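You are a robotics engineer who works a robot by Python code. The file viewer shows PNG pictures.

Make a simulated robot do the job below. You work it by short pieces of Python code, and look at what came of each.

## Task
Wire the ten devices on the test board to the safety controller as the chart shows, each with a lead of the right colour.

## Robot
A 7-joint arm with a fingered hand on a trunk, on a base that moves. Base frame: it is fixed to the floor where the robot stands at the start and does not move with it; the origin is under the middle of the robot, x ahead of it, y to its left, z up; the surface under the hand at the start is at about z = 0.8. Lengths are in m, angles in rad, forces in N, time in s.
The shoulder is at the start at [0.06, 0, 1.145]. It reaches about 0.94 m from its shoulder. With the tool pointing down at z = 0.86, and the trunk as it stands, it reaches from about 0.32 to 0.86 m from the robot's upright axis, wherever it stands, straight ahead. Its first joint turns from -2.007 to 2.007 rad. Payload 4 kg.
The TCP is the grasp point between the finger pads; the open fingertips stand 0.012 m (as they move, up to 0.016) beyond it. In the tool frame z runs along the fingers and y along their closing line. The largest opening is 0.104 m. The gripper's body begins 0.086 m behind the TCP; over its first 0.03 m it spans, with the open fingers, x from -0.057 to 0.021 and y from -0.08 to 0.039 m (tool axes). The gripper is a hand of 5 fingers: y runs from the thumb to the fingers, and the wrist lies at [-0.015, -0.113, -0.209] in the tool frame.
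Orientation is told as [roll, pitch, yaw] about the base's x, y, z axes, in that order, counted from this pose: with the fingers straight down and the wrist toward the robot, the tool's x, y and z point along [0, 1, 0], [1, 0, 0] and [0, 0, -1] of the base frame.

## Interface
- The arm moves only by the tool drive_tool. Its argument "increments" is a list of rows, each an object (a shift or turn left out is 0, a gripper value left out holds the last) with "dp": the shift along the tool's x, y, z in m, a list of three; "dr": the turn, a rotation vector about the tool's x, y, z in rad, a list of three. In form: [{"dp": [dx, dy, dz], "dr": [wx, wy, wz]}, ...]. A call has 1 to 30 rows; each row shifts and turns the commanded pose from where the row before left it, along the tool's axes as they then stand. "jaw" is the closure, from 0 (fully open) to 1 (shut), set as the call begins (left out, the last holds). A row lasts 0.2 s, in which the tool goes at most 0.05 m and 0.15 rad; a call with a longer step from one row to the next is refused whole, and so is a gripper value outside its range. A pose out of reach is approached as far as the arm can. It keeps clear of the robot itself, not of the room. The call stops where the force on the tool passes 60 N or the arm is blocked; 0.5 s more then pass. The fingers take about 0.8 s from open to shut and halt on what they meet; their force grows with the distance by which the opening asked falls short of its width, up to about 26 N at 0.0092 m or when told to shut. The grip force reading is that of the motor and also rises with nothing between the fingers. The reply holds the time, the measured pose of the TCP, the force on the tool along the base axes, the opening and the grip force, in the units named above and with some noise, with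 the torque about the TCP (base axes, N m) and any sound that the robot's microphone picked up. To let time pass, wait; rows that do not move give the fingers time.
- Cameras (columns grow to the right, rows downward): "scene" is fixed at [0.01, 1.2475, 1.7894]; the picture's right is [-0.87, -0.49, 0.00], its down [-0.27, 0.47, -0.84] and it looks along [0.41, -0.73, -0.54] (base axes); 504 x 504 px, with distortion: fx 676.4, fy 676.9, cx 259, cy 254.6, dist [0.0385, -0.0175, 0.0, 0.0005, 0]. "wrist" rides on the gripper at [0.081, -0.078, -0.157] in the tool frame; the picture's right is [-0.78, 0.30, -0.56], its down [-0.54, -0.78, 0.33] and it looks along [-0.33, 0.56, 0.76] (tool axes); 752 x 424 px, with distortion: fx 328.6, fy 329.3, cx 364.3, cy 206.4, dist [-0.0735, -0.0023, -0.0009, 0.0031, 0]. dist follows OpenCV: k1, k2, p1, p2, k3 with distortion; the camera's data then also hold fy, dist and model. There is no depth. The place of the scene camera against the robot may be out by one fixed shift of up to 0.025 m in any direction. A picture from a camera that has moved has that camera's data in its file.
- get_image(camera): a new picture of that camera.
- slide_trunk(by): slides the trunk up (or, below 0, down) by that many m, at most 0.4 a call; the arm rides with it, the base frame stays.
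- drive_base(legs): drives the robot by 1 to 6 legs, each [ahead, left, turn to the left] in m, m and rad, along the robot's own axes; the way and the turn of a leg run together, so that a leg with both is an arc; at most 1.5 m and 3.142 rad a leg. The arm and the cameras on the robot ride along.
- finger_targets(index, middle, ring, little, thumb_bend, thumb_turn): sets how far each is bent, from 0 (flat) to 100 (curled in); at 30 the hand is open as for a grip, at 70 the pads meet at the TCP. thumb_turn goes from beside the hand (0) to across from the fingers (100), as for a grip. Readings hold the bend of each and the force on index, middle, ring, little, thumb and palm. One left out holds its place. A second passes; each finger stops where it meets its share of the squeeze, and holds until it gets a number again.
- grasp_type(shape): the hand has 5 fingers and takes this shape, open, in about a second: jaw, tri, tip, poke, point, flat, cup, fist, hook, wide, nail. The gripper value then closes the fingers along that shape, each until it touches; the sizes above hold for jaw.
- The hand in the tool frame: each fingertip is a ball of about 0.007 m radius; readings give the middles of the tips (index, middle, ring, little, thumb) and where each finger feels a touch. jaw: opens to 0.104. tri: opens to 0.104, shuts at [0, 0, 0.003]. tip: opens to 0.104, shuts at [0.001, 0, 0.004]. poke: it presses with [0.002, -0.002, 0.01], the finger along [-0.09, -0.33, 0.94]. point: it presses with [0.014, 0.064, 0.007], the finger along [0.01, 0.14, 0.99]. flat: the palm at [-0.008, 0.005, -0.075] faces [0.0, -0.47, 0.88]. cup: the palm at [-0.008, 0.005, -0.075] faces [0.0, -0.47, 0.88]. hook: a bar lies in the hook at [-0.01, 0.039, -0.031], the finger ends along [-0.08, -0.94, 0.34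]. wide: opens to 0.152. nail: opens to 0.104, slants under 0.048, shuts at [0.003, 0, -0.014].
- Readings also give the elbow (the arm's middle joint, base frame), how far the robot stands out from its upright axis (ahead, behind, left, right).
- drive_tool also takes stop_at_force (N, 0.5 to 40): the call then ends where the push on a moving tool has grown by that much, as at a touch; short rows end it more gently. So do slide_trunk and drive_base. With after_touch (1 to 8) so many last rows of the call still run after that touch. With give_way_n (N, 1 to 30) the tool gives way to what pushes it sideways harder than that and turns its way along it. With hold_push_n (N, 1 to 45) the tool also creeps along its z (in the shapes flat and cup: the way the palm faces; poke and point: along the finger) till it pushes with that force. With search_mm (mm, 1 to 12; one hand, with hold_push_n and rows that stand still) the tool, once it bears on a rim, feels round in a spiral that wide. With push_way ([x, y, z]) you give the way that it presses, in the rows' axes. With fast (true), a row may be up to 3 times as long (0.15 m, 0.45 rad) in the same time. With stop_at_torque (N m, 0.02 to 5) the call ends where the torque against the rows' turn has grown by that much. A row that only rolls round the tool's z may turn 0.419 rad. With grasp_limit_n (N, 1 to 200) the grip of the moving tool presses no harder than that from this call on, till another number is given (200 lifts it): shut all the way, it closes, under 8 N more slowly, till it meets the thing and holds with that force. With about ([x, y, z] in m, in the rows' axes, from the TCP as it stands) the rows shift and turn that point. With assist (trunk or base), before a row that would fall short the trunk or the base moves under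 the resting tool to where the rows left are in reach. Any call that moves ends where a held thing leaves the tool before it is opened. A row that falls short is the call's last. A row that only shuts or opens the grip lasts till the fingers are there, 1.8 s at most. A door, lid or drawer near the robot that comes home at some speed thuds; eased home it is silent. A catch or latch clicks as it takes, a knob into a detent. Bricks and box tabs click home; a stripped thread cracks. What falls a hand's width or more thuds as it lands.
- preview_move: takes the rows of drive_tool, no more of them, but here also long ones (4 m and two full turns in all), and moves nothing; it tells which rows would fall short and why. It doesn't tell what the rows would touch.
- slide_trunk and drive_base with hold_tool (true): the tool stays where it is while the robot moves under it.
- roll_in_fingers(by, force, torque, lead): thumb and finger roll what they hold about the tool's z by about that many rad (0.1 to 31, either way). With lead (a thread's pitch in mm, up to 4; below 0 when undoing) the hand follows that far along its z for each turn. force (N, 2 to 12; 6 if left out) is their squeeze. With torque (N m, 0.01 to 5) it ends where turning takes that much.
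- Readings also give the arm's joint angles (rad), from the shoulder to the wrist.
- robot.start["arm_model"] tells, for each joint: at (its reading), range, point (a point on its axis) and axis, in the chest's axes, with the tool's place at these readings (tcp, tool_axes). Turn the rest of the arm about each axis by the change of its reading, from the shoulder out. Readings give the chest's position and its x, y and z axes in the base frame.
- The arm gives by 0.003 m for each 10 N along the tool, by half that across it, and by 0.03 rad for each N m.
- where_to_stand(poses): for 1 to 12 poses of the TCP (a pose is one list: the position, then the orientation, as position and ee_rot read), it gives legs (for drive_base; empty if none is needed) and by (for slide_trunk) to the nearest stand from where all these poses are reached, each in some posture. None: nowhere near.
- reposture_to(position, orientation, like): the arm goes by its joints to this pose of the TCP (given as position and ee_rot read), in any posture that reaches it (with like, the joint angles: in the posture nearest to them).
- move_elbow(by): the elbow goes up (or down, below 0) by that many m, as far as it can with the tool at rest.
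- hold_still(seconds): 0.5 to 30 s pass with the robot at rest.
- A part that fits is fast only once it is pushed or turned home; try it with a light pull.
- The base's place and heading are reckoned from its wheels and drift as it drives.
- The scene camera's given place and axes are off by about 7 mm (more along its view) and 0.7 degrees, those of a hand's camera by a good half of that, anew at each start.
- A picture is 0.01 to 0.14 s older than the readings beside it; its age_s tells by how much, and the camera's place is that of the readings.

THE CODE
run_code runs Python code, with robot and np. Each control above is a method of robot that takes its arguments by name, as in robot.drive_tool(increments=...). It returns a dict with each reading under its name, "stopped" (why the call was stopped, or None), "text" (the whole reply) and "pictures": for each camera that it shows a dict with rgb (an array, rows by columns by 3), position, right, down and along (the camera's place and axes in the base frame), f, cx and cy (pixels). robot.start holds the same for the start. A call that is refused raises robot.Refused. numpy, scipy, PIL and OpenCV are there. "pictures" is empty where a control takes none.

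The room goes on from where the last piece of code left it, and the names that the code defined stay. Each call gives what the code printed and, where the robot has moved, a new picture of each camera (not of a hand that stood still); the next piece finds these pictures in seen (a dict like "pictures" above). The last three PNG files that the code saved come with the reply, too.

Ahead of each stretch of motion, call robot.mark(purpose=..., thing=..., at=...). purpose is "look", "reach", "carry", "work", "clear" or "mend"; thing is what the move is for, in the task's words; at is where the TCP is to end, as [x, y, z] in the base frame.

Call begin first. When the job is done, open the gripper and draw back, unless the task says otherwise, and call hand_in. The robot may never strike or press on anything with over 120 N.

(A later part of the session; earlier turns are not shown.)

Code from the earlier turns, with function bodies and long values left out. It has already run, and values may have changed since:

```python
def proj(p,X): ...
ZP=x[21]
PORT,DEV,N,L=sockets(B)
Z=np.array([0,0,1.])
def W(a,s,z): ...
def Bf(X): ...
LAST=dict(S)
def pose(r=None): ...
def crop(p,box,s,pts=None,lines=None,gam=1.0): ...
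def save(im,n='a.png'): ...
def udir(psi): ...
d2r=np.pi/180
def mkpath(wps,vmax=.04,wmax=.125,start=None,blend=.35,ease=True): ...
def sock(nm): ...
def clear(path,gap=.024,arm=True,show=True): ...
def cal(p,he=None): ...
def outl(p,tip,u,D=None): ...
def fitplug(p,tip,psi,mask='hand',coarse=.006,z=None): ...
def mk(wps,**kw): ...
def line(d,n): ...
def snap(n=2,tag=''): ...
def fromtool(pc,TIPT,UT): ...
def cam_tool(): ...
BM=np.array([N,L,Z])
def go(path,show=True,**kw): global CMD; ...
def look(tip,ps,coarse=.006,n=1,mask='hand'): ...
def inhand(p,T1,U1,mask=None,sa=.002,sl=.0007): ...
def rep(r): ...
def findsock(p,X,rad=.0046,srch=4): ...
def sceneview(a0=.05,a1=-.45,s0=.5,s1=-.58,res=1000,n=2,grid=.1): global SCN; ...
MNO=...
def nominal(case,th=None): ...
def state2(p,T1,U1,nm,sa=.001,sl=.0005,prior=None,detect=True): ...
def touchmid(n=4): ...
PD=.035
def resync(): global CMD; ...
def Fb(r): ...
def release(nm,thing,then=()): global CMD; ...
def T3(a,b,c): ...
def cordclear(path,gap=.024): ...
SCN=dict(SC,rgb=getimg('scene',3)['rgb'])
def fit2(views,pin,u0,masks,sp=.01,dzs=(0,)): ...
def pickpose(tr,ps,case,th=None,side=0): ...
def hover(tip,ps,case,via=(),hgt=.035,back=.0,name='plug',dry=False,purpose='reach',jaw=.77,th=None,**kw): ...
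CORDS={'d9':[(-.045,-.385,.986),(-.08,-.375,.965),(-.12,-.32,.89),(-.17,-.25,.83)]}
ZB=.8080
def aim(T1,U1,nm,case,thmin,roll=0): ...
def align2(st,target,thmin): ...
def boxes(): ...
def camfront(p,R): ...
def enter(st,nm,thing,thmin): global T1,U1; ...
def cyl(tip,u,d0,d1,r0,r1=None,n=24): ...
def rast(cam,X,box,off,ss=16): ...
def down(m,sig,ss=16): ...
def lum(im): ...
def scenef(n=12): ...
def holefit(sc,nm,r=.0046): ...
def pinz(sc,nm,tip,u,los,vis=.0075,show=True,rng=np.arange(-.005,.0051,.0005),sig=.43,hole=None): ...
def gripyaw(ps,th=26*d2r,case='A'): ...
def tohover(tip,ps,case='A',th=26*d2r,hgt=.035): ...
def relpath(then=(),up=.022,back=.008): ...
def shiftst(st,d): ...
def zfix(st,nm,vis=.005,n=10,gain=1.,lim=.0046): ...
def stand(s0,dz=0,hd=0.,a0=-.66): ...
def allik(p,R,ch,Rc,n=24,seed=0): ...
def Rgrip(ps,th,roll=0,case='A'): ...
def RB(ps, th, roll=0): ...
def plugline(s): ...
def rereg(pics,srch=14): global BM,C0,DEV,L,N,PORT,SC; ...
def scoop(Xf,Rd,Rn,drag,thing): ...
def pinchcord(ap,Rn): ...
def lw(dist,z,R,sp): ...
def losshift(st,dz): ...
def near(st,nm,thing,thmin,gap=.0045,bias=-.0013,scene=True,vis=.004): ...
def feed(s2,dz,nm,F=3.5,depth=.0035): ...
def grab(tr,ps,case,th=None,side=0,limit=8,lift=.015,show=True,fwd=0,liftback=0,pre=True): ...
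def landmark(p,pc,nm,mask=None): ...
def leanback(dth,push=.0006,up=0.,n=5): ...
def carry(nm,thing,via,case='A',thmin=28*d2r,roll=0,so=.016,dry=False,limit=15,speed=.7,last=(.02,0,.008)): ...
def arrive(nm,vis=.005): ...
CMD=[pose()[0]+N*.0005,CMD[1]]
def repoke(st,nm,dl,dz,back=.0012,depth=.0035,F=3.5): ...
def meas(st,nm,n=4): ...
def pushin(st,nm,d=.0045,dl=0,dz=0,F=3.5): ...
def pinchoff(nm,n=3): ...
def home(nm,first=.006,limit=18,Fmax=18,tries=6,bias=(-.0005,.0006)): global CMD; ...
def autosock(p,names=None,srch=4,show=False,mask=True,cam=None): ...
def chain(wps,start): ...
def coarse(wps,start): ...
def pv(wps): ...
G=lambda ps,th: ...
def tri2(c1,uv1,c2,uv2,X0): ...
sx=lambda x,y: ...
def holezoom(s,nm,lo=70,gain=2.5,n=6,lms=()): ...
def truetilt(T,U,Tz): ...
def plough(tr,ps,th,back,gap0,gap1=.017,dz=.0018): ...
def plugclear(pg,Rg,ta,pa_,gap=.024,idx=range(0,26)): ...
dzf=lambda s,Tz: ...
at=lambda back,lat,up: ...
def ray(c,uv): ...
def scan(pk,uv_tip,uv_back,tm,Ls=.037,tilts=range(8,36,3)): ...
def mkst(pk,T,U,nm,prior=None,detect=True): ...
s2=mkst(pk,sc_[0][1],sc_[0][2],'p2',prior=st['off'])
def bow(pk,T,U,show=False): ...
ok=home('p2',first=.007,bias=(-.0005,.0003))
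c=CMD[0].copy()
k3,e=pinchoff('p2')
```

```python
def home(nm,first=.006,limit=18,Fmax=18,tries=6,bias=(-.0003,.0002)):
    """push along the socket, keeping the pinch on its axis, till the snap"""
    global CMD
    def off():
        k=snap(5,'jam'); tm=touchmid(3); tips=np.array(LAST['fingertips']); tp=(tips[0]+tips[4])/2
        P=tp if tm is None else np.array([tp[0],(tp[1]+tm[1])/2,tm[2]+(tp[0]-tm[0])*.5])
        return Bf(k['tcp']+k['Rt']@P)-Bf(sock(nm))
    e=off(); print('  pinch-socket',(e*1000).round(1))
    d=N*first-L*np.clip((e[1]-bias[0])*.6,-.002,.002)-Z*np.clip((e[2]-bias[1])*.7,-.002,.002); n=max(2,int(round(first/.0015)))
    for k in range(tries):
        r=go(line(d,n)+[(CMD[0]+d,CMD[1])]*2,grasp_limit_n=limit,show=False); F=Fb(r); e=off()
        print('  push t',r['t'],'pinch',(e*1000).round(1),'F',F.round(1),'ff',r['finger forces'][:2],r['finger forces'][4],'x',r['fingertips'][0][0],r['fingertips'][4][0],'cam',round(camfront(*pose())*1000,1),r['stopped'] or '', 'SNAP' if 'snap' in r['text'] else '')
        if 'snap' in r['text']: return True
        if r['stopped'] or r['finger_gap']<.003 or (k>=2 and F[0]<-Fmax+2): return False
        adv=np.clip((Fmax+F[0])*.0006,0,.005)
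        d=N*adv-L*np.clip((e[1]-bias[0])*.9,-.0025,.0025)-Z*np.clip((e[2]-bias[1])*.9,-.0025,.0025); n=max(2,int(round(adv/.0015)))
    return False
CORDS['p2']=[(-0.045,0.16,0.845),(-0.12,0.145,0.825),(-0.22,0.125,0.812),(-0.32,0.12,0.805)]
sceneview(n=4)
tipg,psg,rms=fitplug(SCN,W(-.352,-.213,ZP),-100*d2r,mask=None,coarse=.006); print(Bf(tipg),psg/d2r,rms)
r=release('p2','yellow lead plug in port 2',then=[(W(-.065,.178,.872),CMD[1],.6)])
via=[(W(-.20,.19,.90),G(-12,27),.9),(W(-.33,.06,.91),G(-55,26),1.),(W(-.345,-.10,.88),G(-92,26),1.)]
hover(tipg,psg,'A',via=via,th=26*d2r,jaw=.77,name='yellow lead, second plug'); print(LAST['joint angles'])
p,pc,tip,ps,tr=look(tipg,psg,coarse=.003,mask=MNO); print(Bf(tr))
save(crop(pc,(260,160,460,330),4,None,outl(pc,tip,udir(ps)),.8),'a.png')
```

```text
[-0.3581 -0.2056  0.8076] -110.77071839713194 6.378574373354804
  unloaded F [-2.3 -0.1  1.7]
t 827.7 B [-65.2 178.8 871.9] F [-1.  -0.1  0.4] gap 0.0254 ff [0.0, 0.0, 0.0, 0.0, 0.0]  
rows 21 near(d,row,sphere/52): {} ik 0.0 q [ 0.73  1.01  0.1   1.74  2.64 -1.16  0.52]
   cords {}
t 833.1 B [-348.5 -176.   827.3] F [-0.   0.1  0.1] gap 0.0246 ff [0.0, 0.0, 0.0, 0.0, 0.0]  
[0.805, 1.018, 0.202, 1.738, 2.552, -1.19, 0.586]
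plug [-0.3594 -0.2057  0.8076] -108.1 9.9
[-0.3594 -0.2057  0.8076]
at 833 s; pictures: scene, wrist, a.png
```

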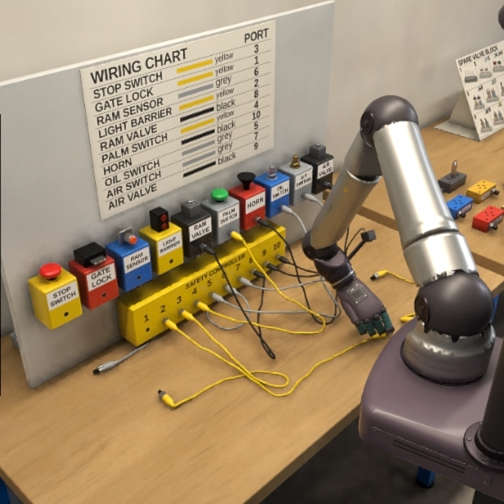

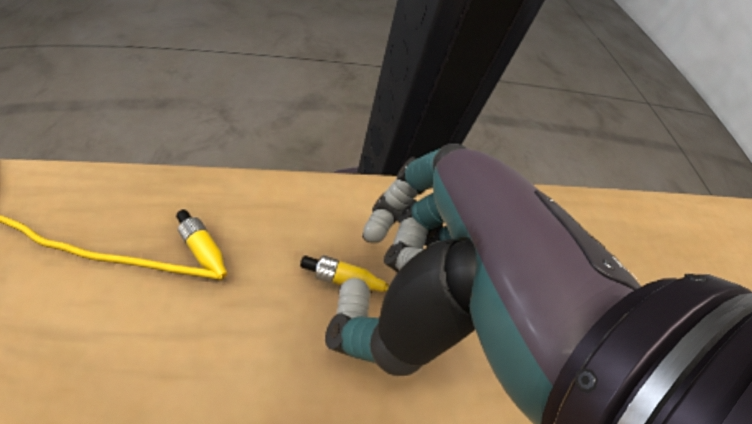

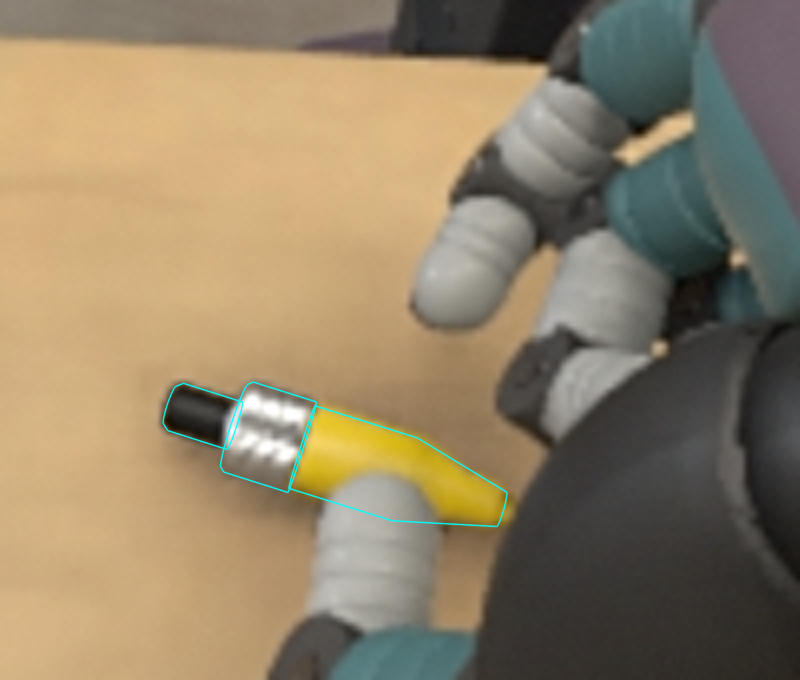

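```python
def grab(tr,ps,case,th=None,side=0,limit=8,lift=.015,show=True,fwd=0,liftback=0,pre=True,pd=.0335):
    tr=tr+udir(ps)*(PD-pd)
    pg,Rg=pickpose(tr,ps,case,th,side); pg=pg+Z*(ZB-ZP); pg[2]=pickpose(np.r_[tr[:2],ZP],ps,case,th,side)[0][2]+(ZB-ZP); f=udir(ps)*fwd
    if pre:
        off=CMD[0]-snap(3,'pos')['tcp']; off=off*(np.linalg.norm(off)>.0015)
        wp=[(pg+Z*.016+f,Rg,.4),(pg+Z*.004+f,Rg,.3)] if not fwd else [(pg+Z*.016+f,Rg,.4),(pg+Z*.0035+f,Rg,.25),(pg+Z*.003,Rg,.1)]
        if CMD[0][2]<pg[2]+.018: wp=wp[1:]
        path=mk([(w[0]+off,w[1],w[2]) for w in wp]); go(path,show=False)
    e=pg-snap(4,'pos')['tcp']; d=e-Z*.0008; n=max(2,int(np.ceil(abs(d[2])/.0015)))
    r=go(line(d,n),stop_at_force=3.5); pa=snap(3,'touch'); p_,R_=pa['tcp'],pa['Rt']
    print('   before',(BM@-e*1000).round(1),'ball heights',((np.array(r['fingertips'])@R_.T+p_)[[0,4],2]*1000).round(1),'err',(BM@(p_-pg)*1000).round(1))
    resync()
    if (p_-pg)[2]>.002:
        print('TOO HIGH, not closed'); save(crop(pa,(295,180,435,320),5,gam=.7),'g.png'); return None,None
    r=go(line(np.zeros(3),1),jaw=1,grasp_limit_n=limit); rep(r)
    r=go(mk([(CMD[0]+Z*lift-udir(ps)*liftback,CMD[1],.4)]),grasp_limit_n=12); rep(r); resync()
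    p=snap(2,'lift'); Tn,Un=nominal(case,th); T1,U1=inhand(p,Tn-Un*(PD-pd),Un,sa=.003); pc=cal(p)
    tm=touchmid(2); Lg=(T1-tm)@U1; Tz=tm[2]+Lg*np.sin(th+1*d2r); print('   fit',(T1*1000).round(1),'grip',round(Lg*1000,1),'expected Tz',round(Tz*1000,1)); grab.Tz=Tz*1000
    if show: save(np.concatenate([crop(pa,(285,200,405,320),4,gam=.7),crop(pc,(285,200,405,320),4,None,outl(pc,*fromtool(pc,T1,U1)),.7)],1),'g.png')
    return truetilt(T1,U1,Tz)
T1,U1=grab(tr,ps,'A',th=26*d2r)
if T1 is not None:
    via=[(-.345,-.15,.89,G(-102,26)),(-.32,-.03,1.04,G(-66,26)),(-.22,.10,1.08,G(-22,26)),(-.11,.125,1.02,1.)]
    path=carry('d3','yellow lead plug to LIGHT BARRIER',via=via,thmin=26.5*d2r,roll=0,last=(.02,0,.01),dry=True)
```

```text
t 836.4 B [-351.4 -175.9  794.4] F [-0.5  1.3 -0.2] gap 0.0247 ff [0.1, 0.0, 0.0, 0.0, 0.1]  STOP stopped in row 5: the force on the tool changed by as much as was aske
   off by [-0.9  1.4  2.8] mm 0.003 rad q [0.785, 1.1, 0.185, 1.721, 2.503, -1.131, 0.6]
   before [-0.5  0.5  5.6] ball heights [807.9 808.4] err [0.3 0.7 0. ]
t 837.7 B [-351.5 -176.   794.5] F [-0.3  0.   0.1] gap 0.0108 ff [6.6, 0.0, 0.1, 0.0, 6.6]  touch [(0, [3.7, 7.8, -14.5]), (4, [2.4, -7.9, -14.7])] 
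      tips [  3.   11.  -13.    2.7 -14.  -15.4]
t 838.8 B [-352.4 -177.7  809.7] F [ 0.9 -0.3  0.1] gap 0.0087 ff [10.9, 0.0, 0.1, 0.0, 10.9]  touch [(0, [2.9, 6.3, -12.2]), (4, [3.6, -9.1, -13.9])] 
      tips [  3.5  10.2 -13.5   3.2 -12.9 -15.3]
in hand: pin [  1.7  -1.5 -14.1] yaw -4.5 tilt 23.9 rms 9.2
   fit [33.7 -4.3  0. ] grip 33.7 expected Tz 1.5
rows 32 near(d,row,sphere/52): {'dev': (0.016, 32, 0), 'table': (0.015, 0, 7)} ik 0.0 q [-0.    0.84  0.2   1.45  2.05 -1.12 -0.33]
   cords {}
preview: every row is in reach
fingertips at the last pose, as now bent (base frame): [[0.71, 0.293, 0.987], [0.683, 0.315, 1.022], [0.668, 0.323, 1.02], [0.655, 0.327, 1.02], [0.716, 0.317, 0.988]]
at 839 s; pictures: scene, wrist, g.png
```

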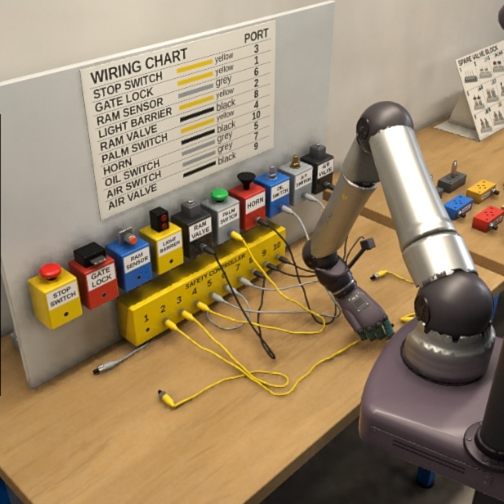

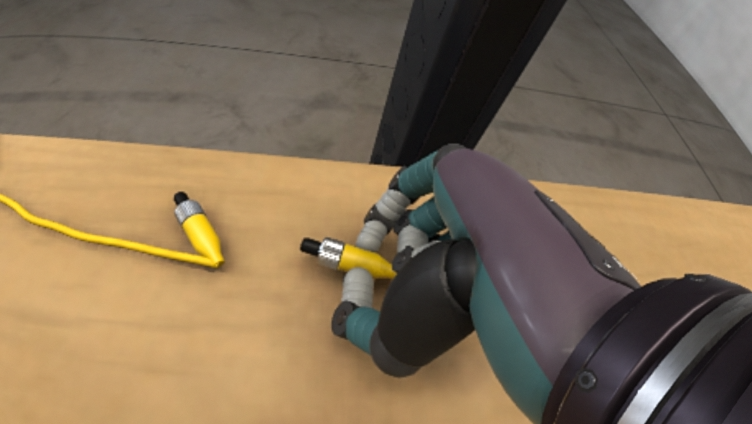

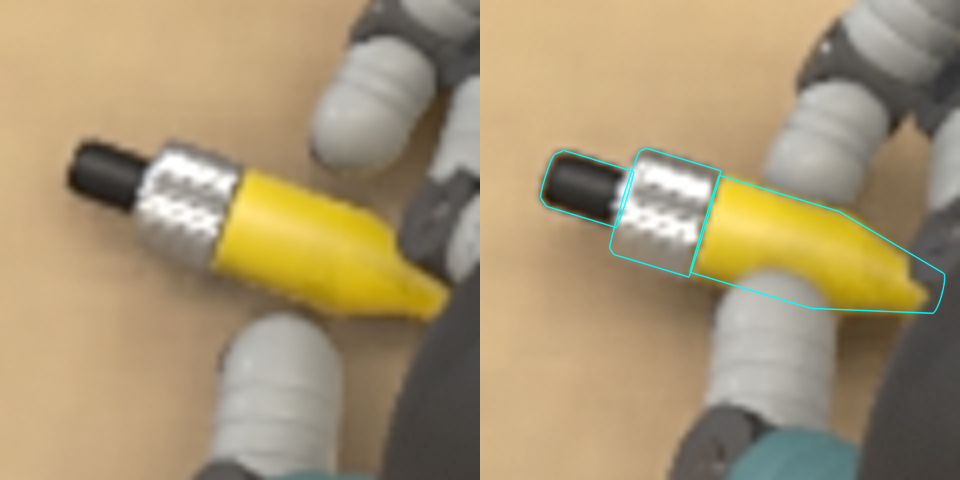

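```python
print(proj(cam_tool(),T1))
r=carry('d3','yellow lead plug to LIGHT BARRIER',via=via,thmin=26.5*d2r,roll=0,last=(.02,0,.01))
st,s1=arrive('d3'); print(st['T']*1000,proj(cam_tool(),st['T']))
```

```text
[[301.5985 243.536 ]]
rows 32 near(d,row,sphere/52): {'dev': (0.016, 32, 0), 'table': (0.015, 0, 7)} ik 0.0 q [-0.    0.84  0.2   1.45  2.05 -1.12 -0.33]
   cords {}
t 846.6 B [-44.5 126.6 972.8] F [-0.6  0.7  0.3] gap 0.0075 ff [13.1, 0.1, 0.0, 0.0, 13.6]  touch [(0, [5.1, 6.4, -12.0]), (4, [4.2, -9.5, -14.1])] 
      tips [  4.2   9.2 -12.7   4.2 -12.8 -15.1]
in hand: pin [  2.6  -1.2 -14.1] yaw -3.4 tilt 22.1 rms 15.6 | tip-socket [-14.6  -1.4   2.4] dir [ 0.997 -0.002  0.076] [] cam off [0. 0. 0.]
scene: shift 5.0 tip-socket [-15.5   0.9   7.4] rms [5.9 5.9 5.8]
[34.9228 -3.245  -0.8958] [[300.9809 240.3594]]
at 847 s; pictures: scene, wrist, a.png
```

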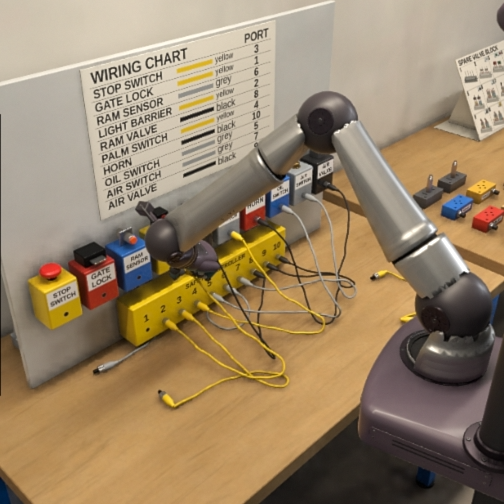

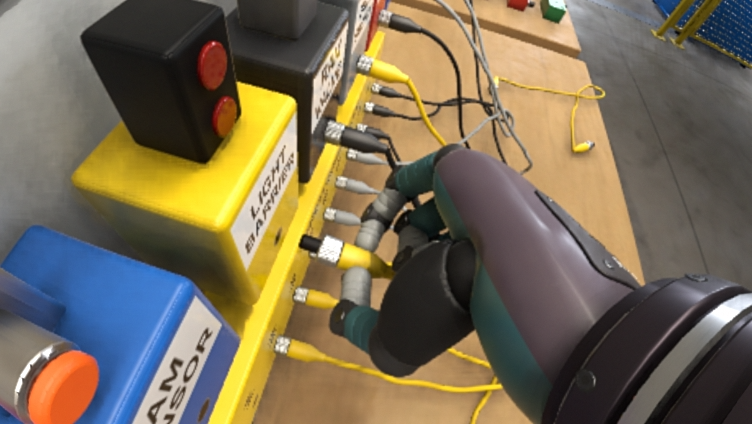

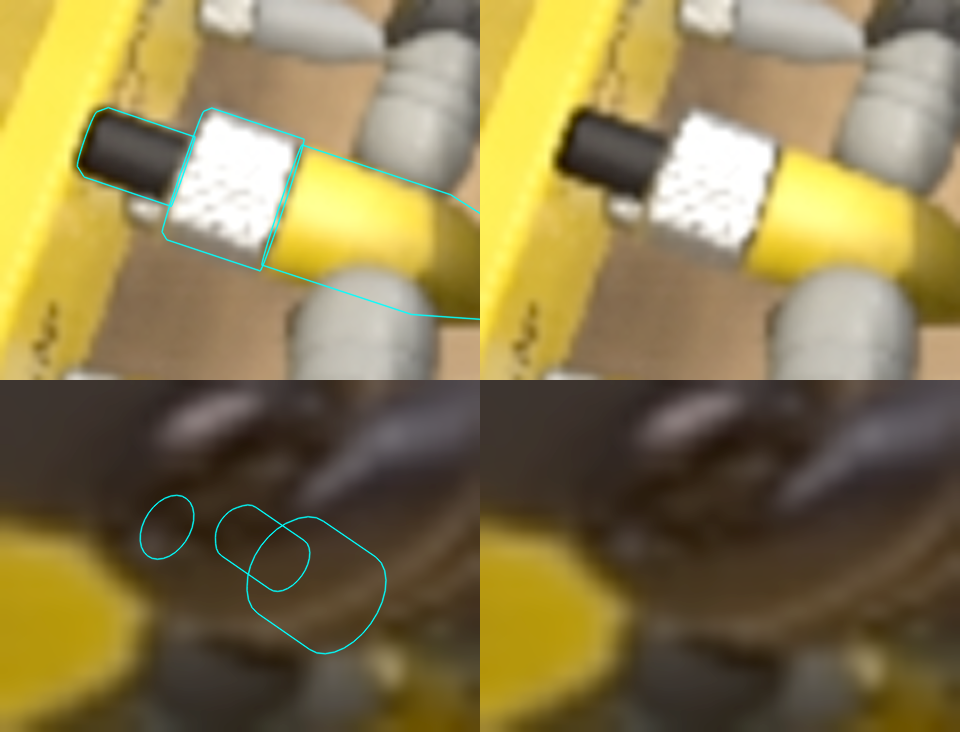

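```python
pp,q=holezoom(st,'d3',lo=30,gain=1.4,lms=('d4','d5'))
print(findsock(cal(pp),sock('d3'),srch=5)); print(bow(pp,st['T'],st['U']))
```

```text
q [274.4897 236.8229]
d4 (array([-0.0022, -0.0011, -0.0042]), np.float64(10.264949536333392))
d5 (array([-0.0033, -0.0017, -0.0971]), np.float64(10.757332807113773))
(array([277.2739, 237.1725]), array([186.7125,  80.963 , 141.703 ]), np.float64(11.019369160004349), np.float64(0.8779745958903535), np.float64(0.9156013893550908))
(np.float64(-3.2), np.float64(1.4), 0.058)
at 847 s; pictures: h.png
```

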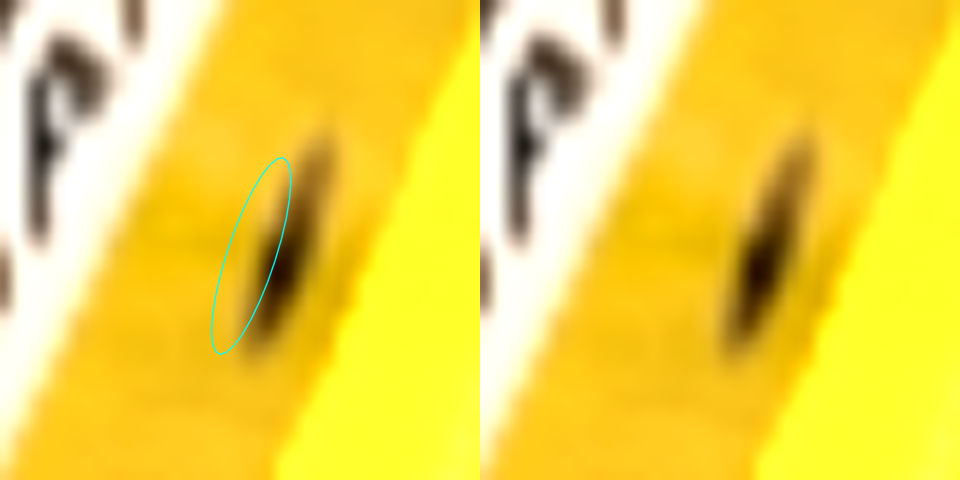

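```python
pp['obs']={'d3':q+np.array([3.2,-.6])}
st=state2(pp,T1,U1,'d3',detect=False); print(st['T']*1000)
s2,s3=near(losshift(st,dzf(st,1.1)),'d3','yellow lead plug into LIGHT BARRIER',26.5*d2r,bias=dzf(st,1.1)); print(s2['T']*1000)
pp,q=holezoom(s2,'d3',lo=30,gain=1.4,lms=('d4','d5'))
```

```text
in hand: pin [  2.6  -1.2 -14.1] yaw -3.4 tilt 22.1 rms 15.6 | tip-socket [-13.1  -0.5   2.3] dir [ 0.997 -0.001  0.077] ['d3'] cam off [ 1.3  0.8 -0. ]
[34.9172 -3.2496 -0.8848]
in hand: pin [  2.8  -1.1 -13.8] yaw -3.6 tilt 22.0 rms 15.8 | tip-socket [-3.9  2.7  2.1] dir [0.997 0.028 0.078] [] cam off [ 1.3  0.8 -0. ]
biased [-3.5  1.9  0.2] [1.    0.003 0.024]
scene: shift -2.9 tip-socket [-3.   0.6 -2.7] rms [9.1 9.  9.  9.  9. ]
[35.1348 -3.3021 -0.7413]
q [295.8783 235.5754]
d4 (array([-0.0003,  0.002 , -0.0139]), np.float64(8.804981756104354))
d5 (array([-0.0013,  0.0021, -0.0907]), np.float64(10.367870918016079))
at 848 s; pictures: scene, wrist, a.png, h.png
```

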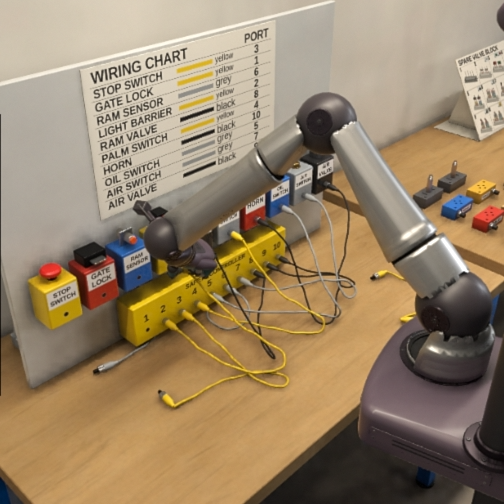

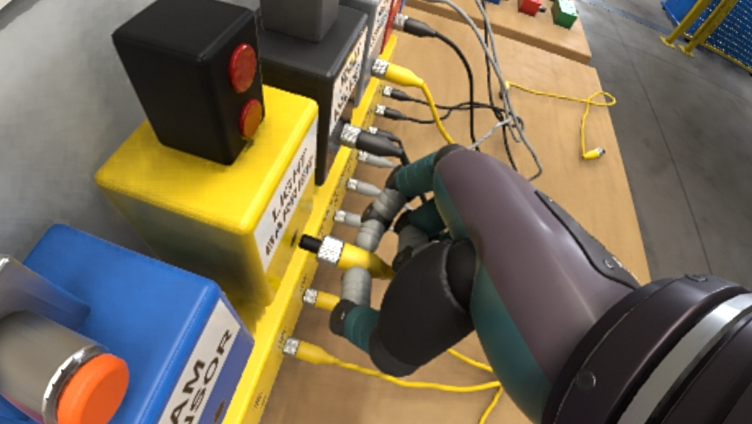

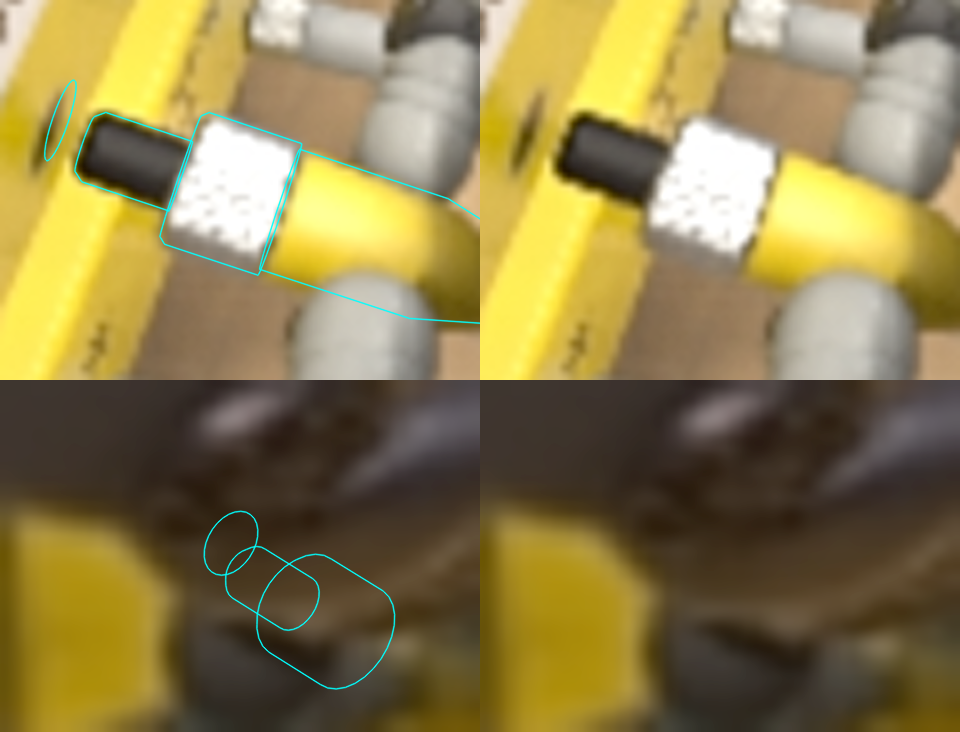

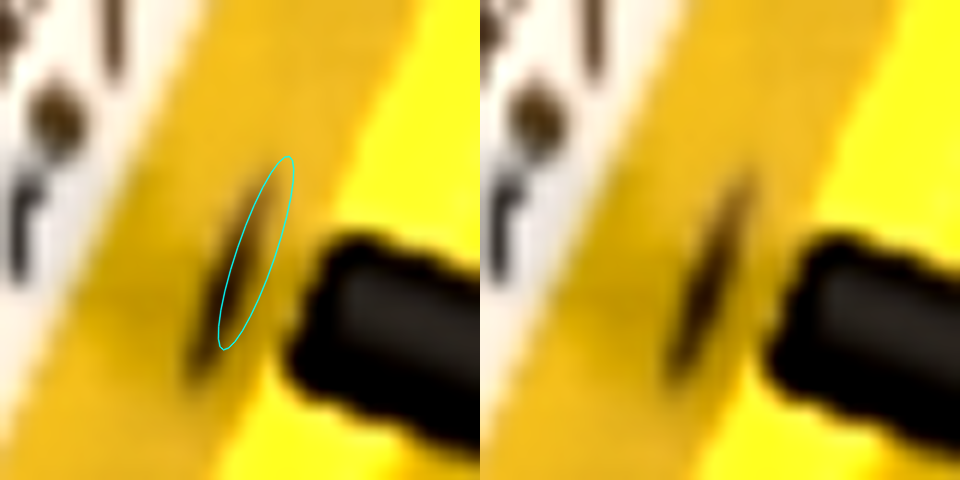

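```python
pp['obs']={'d3':q+np.array([-2.1,2.4])}
s2=state2(pp,s2['T'],s2['U'],'d3',prior=s2['off'],detect=False); print(s2['T']*1000, proj(s2['pc'],sock('d3'))-pp['obs']['d3'])
r,v=feed(s2,dzf(s2,1.1),'d3')
```

```text
in hand: pin [  2.8  -1.  -13.8] yaw -4.0 tilt 21.4 rms 16.1 | tip-socket [-4.3  1.4  2.8] dir [0.995 0.036 0.088] ['d3'] cam off [ 0.9 -0.4  0.3]
[35.292  -3.485  -1.0025] [[ 0.0235 -0.026 ]]
tip-socket [-4.   0.5  0.8]
t 849.6 B [-29.8 124.7 971.3] F [-0.9 -0.8 -1.3] gap 0.0078 ff [14.9, 0.0, 0.1, 0.0, 14.0]  touch [(0, [7.6, 5.1, -10.8]), (4, [5.0, -8.9, -12.7])] 
rigid [ 1.2 -1.5  0.2]
depth 1.2  side -0.7  yaw 3.2 pitch 3.9 rms 16.0
at 850 s; pictures: scene, wrist, a.png
```

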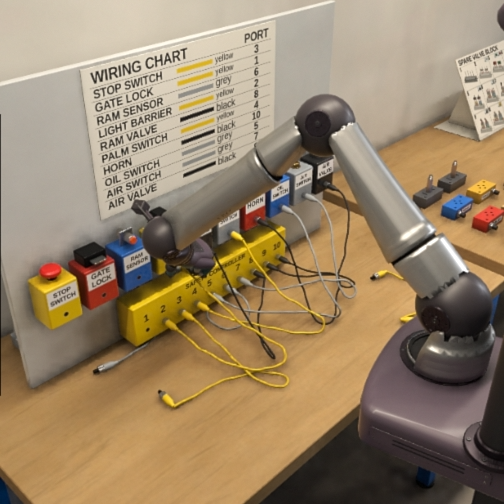

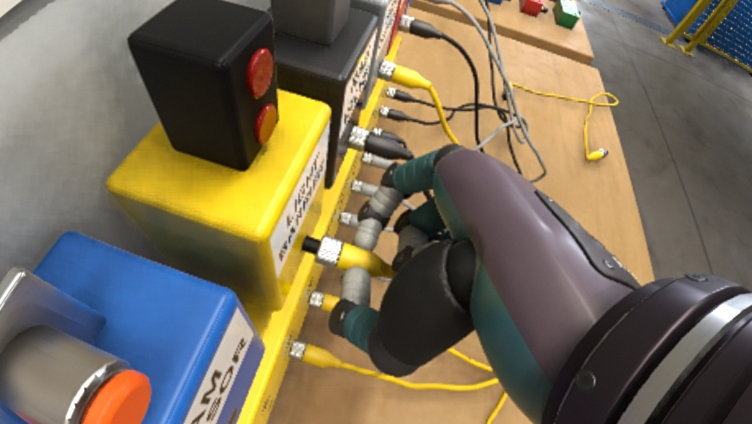

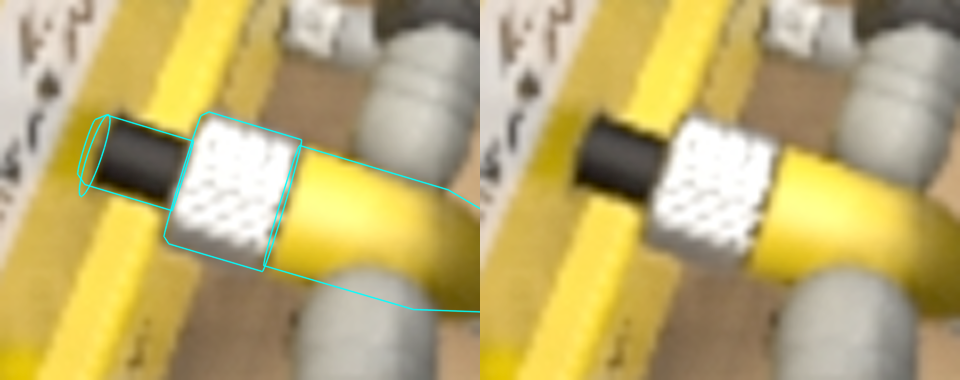

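```python
ok=home('d3',first=.008,limit=16); print(ok)
k3=snap(1,'home'); save(crop(k3,(270,160,410,300),6,gam=.8),'a.png')
save(sceneview(0.05,-.47,.45,-.58,res=1000,n=4,grid=.1),'top.png')
```

```text
pinch-socket [-31.9  -0.4  -1.3]
  push t 851.4 pinch [-26.6   1.1   0.7] F [-8.4  0.1 -0.9] ff [15.3, 0.1] 15.8 x 0.0036 0.003 cam -4.2  
  push t 852.7 pinch [-22.4   0.5  -0.7] F [-10.9   0.5   1.1] ff [15.9, 0.0] 17.6 x 0.0036 0.003 cam 1.2  
  push t 853.9 pinch [-21.6   0.8   1. ] F [-16.7   1.6   0.7] ff [16.9, 0.0] 18.6 x 0.0036 0.0018 cam 2.5  SNAP
True
at 854 s; pictures: scene, wrist, a.png, top.png
```

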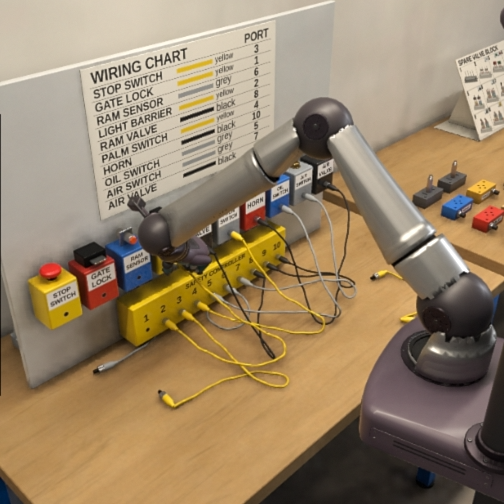

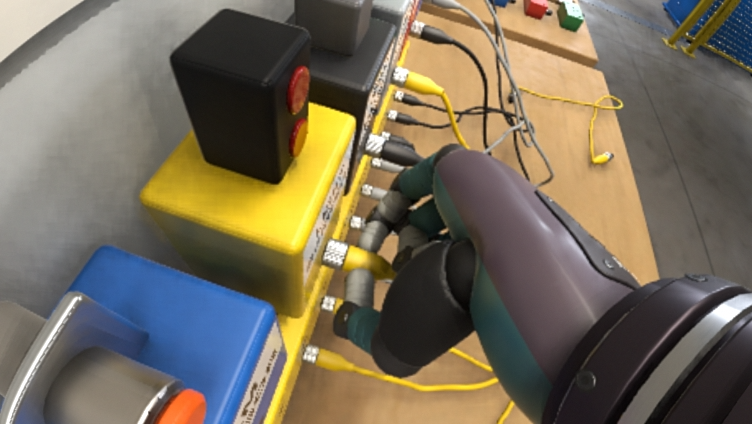

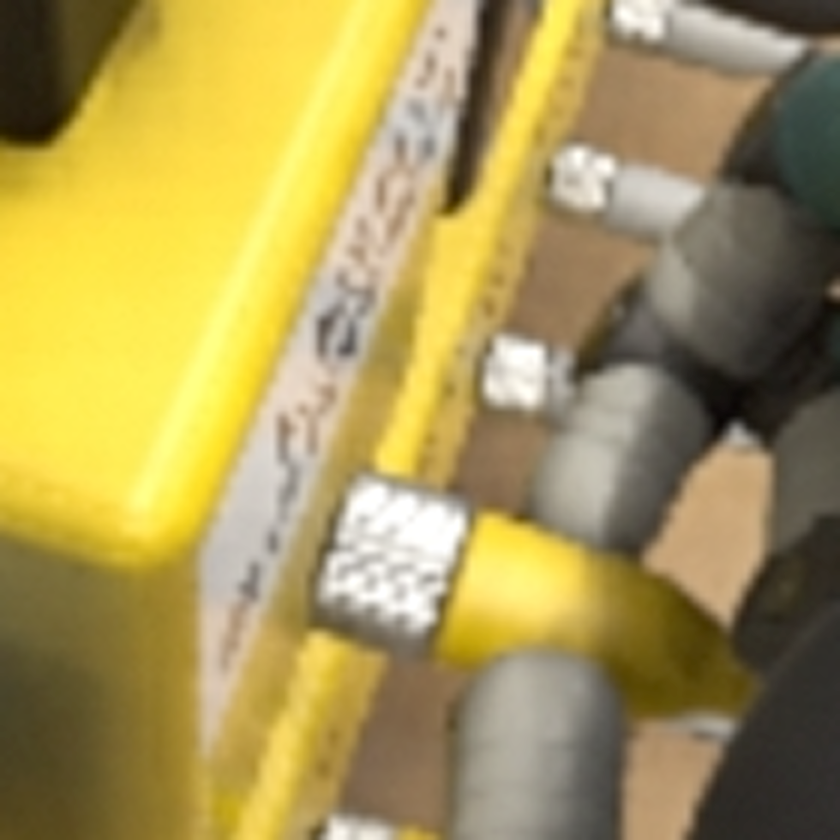

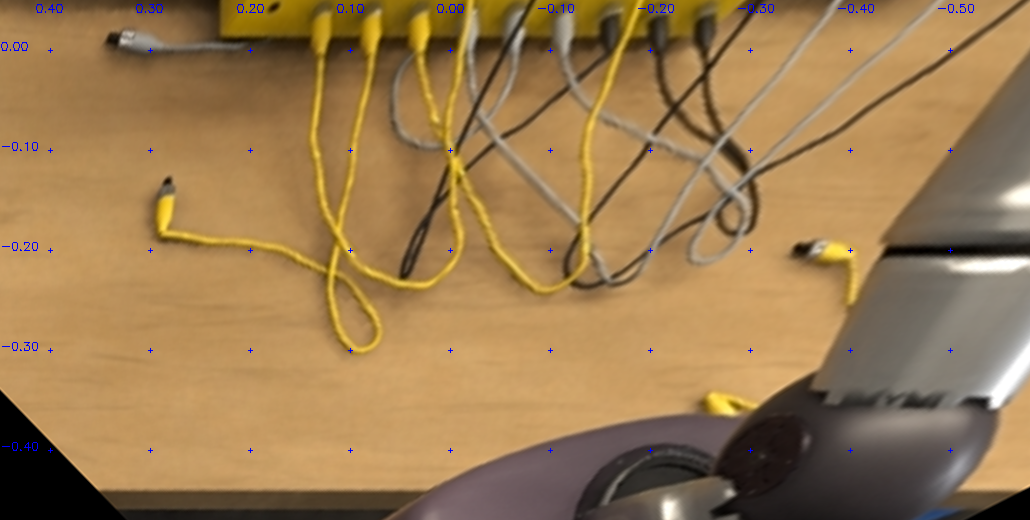

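```python
CORDS['d3']=[(-0.045,0.128,0.986),(-0.09,0.12,0.95),(-0.17,0.085,0.88),(-0.24,0.07,0.83)]
tipg,psg,rms=fitplug(SCN,W(-.198,-.345,ZP),88*d2r,mask=None,coarse=.006); print(Bf(tipg),psg/d2r,rms)
pg,Rg=pickpose(tipg,psg,'A',28*d2r)
c_,Rc_=pose()
wps=[(c_+Z*.022-N*.008,Rc_,.4),(W(-.075,.13,1.012),Rc_,.6),(W(-.2,.03,1.03),G(15,26),.9),(W(-.27,-.2,.98),G(50,27),1.),(W(-.23,-.37,.89),G(82,28),1.),(pg+Z*.035,Rg,.8)]
path=mkpath(wps,start=(c_,Rc_)); clear(path); cordclear(path); pv(wps+[(pg,Rg)])
wps2=[(W(-.25,-.36,.90),G(80,28)),(W(-.32,-.18,.99),G(50,28)),(W(-.3,.08,.99),G(20,28)),(W(-.17,.24,.92),G(0,28)),(W(-.03,.205,.832),G(0,28))]
pv(wps+[(pg,Rg)]+wps2)
```

```text
[-0.201  -0.3402  0.8076] 81.61823359624707 5.417292634145258
rows 24 near(d,row,sphere/52): {'dev': (0.015, 0, 0), 'd4': (0.028, 0, 10)} ik 0.0 q [ 1.24  1.26 -0.18  1.1  -1.97 -1.08  1.67]
   cords {'d3': (0.001, 0, 14)}
preview: every row is in reach
fingertips at the last pose, as now bent (base frame): [[0.447, -0.147, 0.807], [0.423, -0.172, 0.84], [0.414, -0.187, 0.838], [0.408, -0.199, 0.838], [0.425, -0.14, 0.807]]
preview: would fall short: row 10, 11 (row 10: joint 4 at its end (1 is at the shoulder); short by 0.147 m and 0.297 rad; another posture of the arm reaches the last pose; with assist the robot looks for a place from which the rows are in reach)
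fingertips at the last pose, as now bent (base frame): [[0.747, 0.364, 0.846], [0.718, 0.384, 0.88], [0.703, 0.391, 0.877], [0.69, 0.395, 0.877], [0.75, 0.387, 0.846]]
at 854 s; pictures: scene, wrist
```

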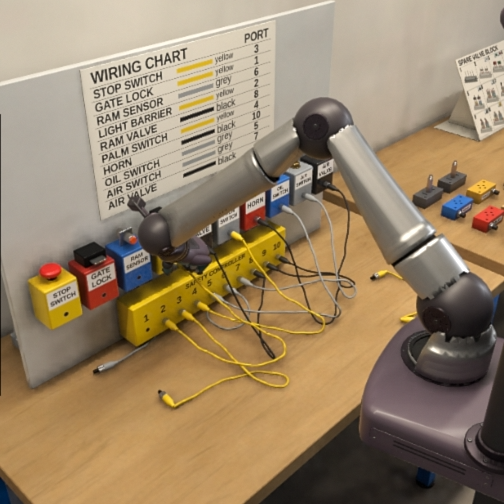

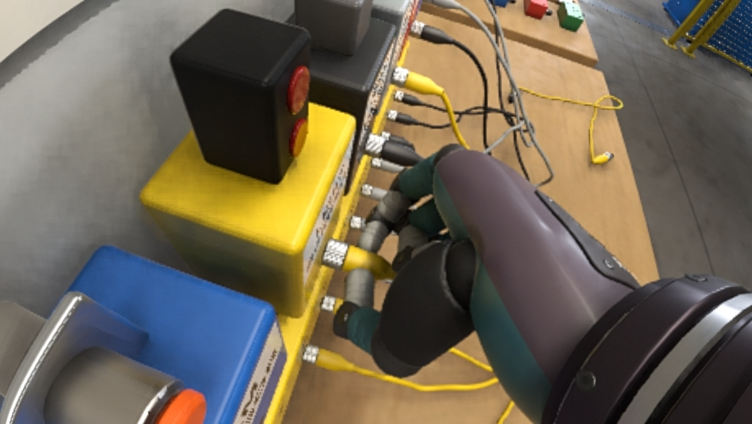

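```python
wps2=[(W(-.25,-.35,.91),G(72,28)),(W(-.255,-.2,1.02),G(25,28)),(W(-.235,.04,1.03),G(-5,28)),(W(-.19,.22,.95),G(-3,28)),(W(-.03,.205,.832),G(0,28))]
rr=pv(wps+[(pg,Rg)]+wps2)
if 'every row' in rr['text']:
    r=release('d3','yellow lead plug in LIGHT BARRIER',then=[(W(-.075,.135,1.012),CMD[1],.6)])
    kk=snap(2,'after'); save(crop(kk,(180,120,400,300),4,gam=.8),'b.png')
    hover(tipg,psg,'A',via=wps[2:5],th=28*d2r,jaw=.77,name='last yellow lead plug'); print(LAST['joint angles'])
    p,pc,tip,ps,tr=look(tipg,psg,coarse=.003,mask=MNO); print(Bf(tr))
    save(crop(pc,(260,160,460,400),3,None,outl(pc,tip,udir(ps)),.8),'a.png')
```

```text
preview: every row is in reach
fingertips at the last pose, as now bent (base frame): [[0.747, 0.364, 0.846], [0.718, 0.384, 0.88], [0.703, 0.391, 0.877], [0.69, 0.395, 0.877], [0.751, 0.387, 0.846]]
  unloaded F [-4.1  0.4  0.6]
t 858.1 B [ -75.6  134.1 1011. ] F [ 0.  -0.1 -0.2] gap 0.0255 ff [0.0, 0.0, 0.0, 0.0, 0.0]  
rows 20 near(d,row,sphere/52): {} ik 0.0 q [ 1.24  1.26 -0.17  1.1  -1.98 -1.08  1.66]
   cords {}
t 863.8 B [-201.5 -374.3  827.9] F [ 0.6 -0.   0.3] gap 0.0246 ff [0.0, 0.0, 0.1, 0.1, 0.1]  
   off by [ 2.9 -3.3 -0.8] mm 0.006 rad q [1.454, 1.271, 0.227, 1.093, -2.388, -0.923, 1.806]
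[1.454, 1.271, 0.227, 1.093, -2.388, -0.923, 1.806]
plug [-0.2017 -0.3435  0.8076] 80.0 9.3
[-0.2017 -0.3435  0.8076]
at 864 s; pictures: scene, wrist, b.png, a.png
```

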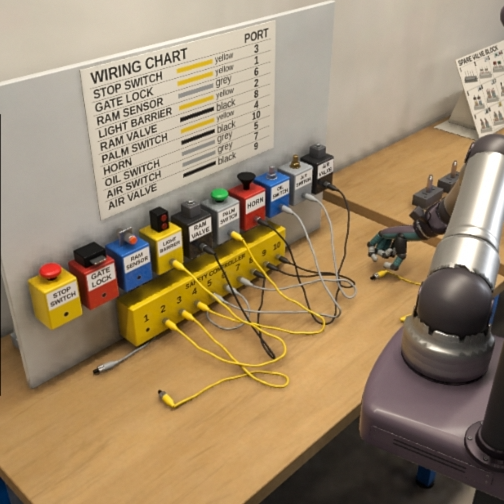

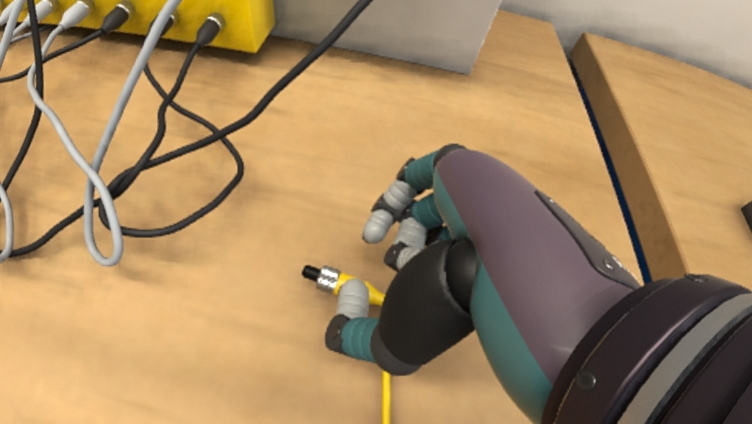

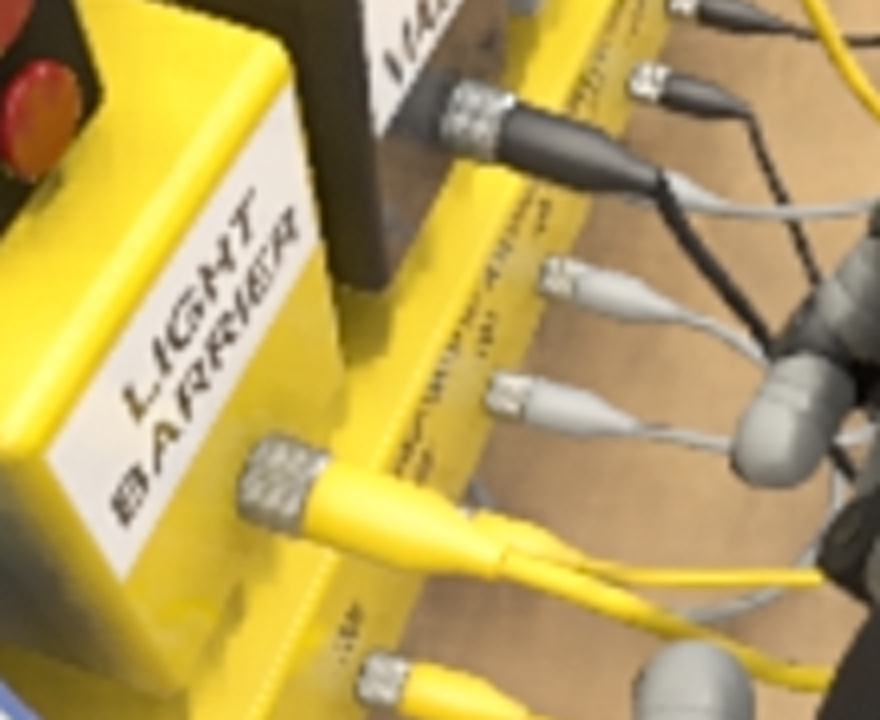

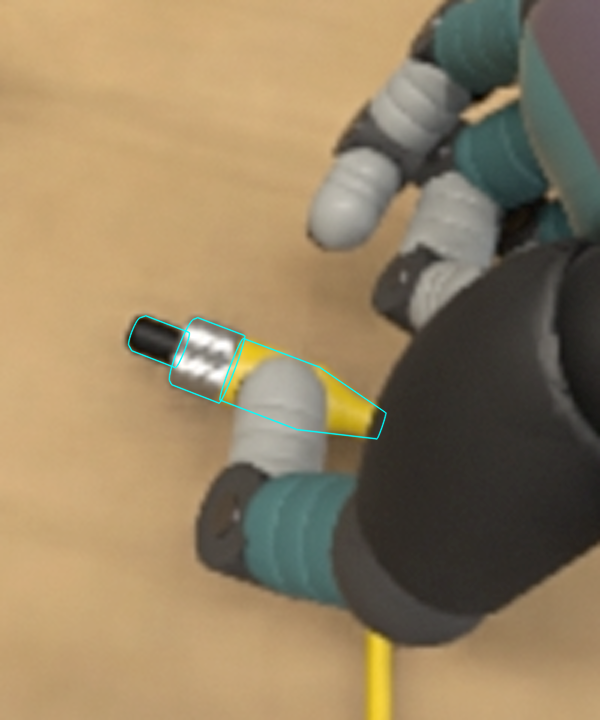

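```python
T1,U1=grab(tr,ps,'A',th=28*d2r)
if T1 is not None:
    print(proj(cam_tool(),T1))
    via=[(-.25,-.355,.91,G(70,28)),(-.26,-.2,1.02,G(25,28)),(-.24,.04,1.03,G(-5,28)),(-.195,.225,.95,G(-3,28)),(-.11,.235,.875,1.)]
    path=carry('p1','yellow lead plug to port 1',via=via,thmin=29*d2r,roll=0,last=(.018,.008,.012),dry=True)
```

```text
t 866.2 B [-206.7 -372.6  794.5] F [-0.2  0.6  1.8] gap 0.0246 ff [0.1, 0.3, 0.1, 0.1, 1.0]  touch [(4, [-2.5, -22.3, -7.0])] 
   off by [2.6 0.1 0.7] mm 0.012 rad q [1.468, 1.34, 0.237, 1.072, -2.379, -0.881, 1.775]
   before [0.7 1.9 3.6] ball heights [807.6 809.8] err [-0.8 -0.1  1.2]
t 867.1 B [-206.8 -372.9  794.2] F [0.  0.2 2. ] gap 0.0132 ff [0.8, 0.4, 0.0, 0.0, 1.0]  touch [(0, [2.6, 4.9, -13.4]), (1, [-11.8, 1.6, -24.3]), (4, [0.5, -12.4, -12.3])] 
      tips [  4.   11.9 -13.    3.4 -16.3 -14.9]
t 868.4 B [-206.1 -371.8  807.2] F [-0.2  0.   0.2] gap 0.0108 ff [4.8, 0.0, 0.0, 0.0, 4.8]  touch [(0, [4.5, 5.8, -14.3]), (4, [2.9, -8.1, -16.0])] 
      tips [  3.8  11.1 -14.2   3.  -13.9 -16.2]
in hand: pin [  2.   -1.1 -15. ] yaw -4.4 tilt 20.9 rms 9.2
   fit [34.6 -3.8 -2.6] grip 33.9 expected Tz 2.5
[[302.6558 240.777 ]]
rows 41 near(d,row,sphere/52): {'ctrl': (0.017, 41, 0), 'dev': (0.007, 41, 50), 'table': (0.012, 0, 7), 'p2': (0.001, 41, 16)} ik 0.0 q [-0.16  1.19  0.19  1.28  1.91 -1.07 -0.05]
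   cords {'p2': (0.008, 41, 16)}
preview: every row is in reach
fingertips at the last pose, as now bent (base frame): [[0.732, 0.366, 0.843], [0.704, 0.387, 0.874], [0.688, 0.396, 0.872], [0.675, 0.4, 0.871], [0.736, 0.391, 0.844]]
at 868 s; pictures: scene, wrist, g.png
```

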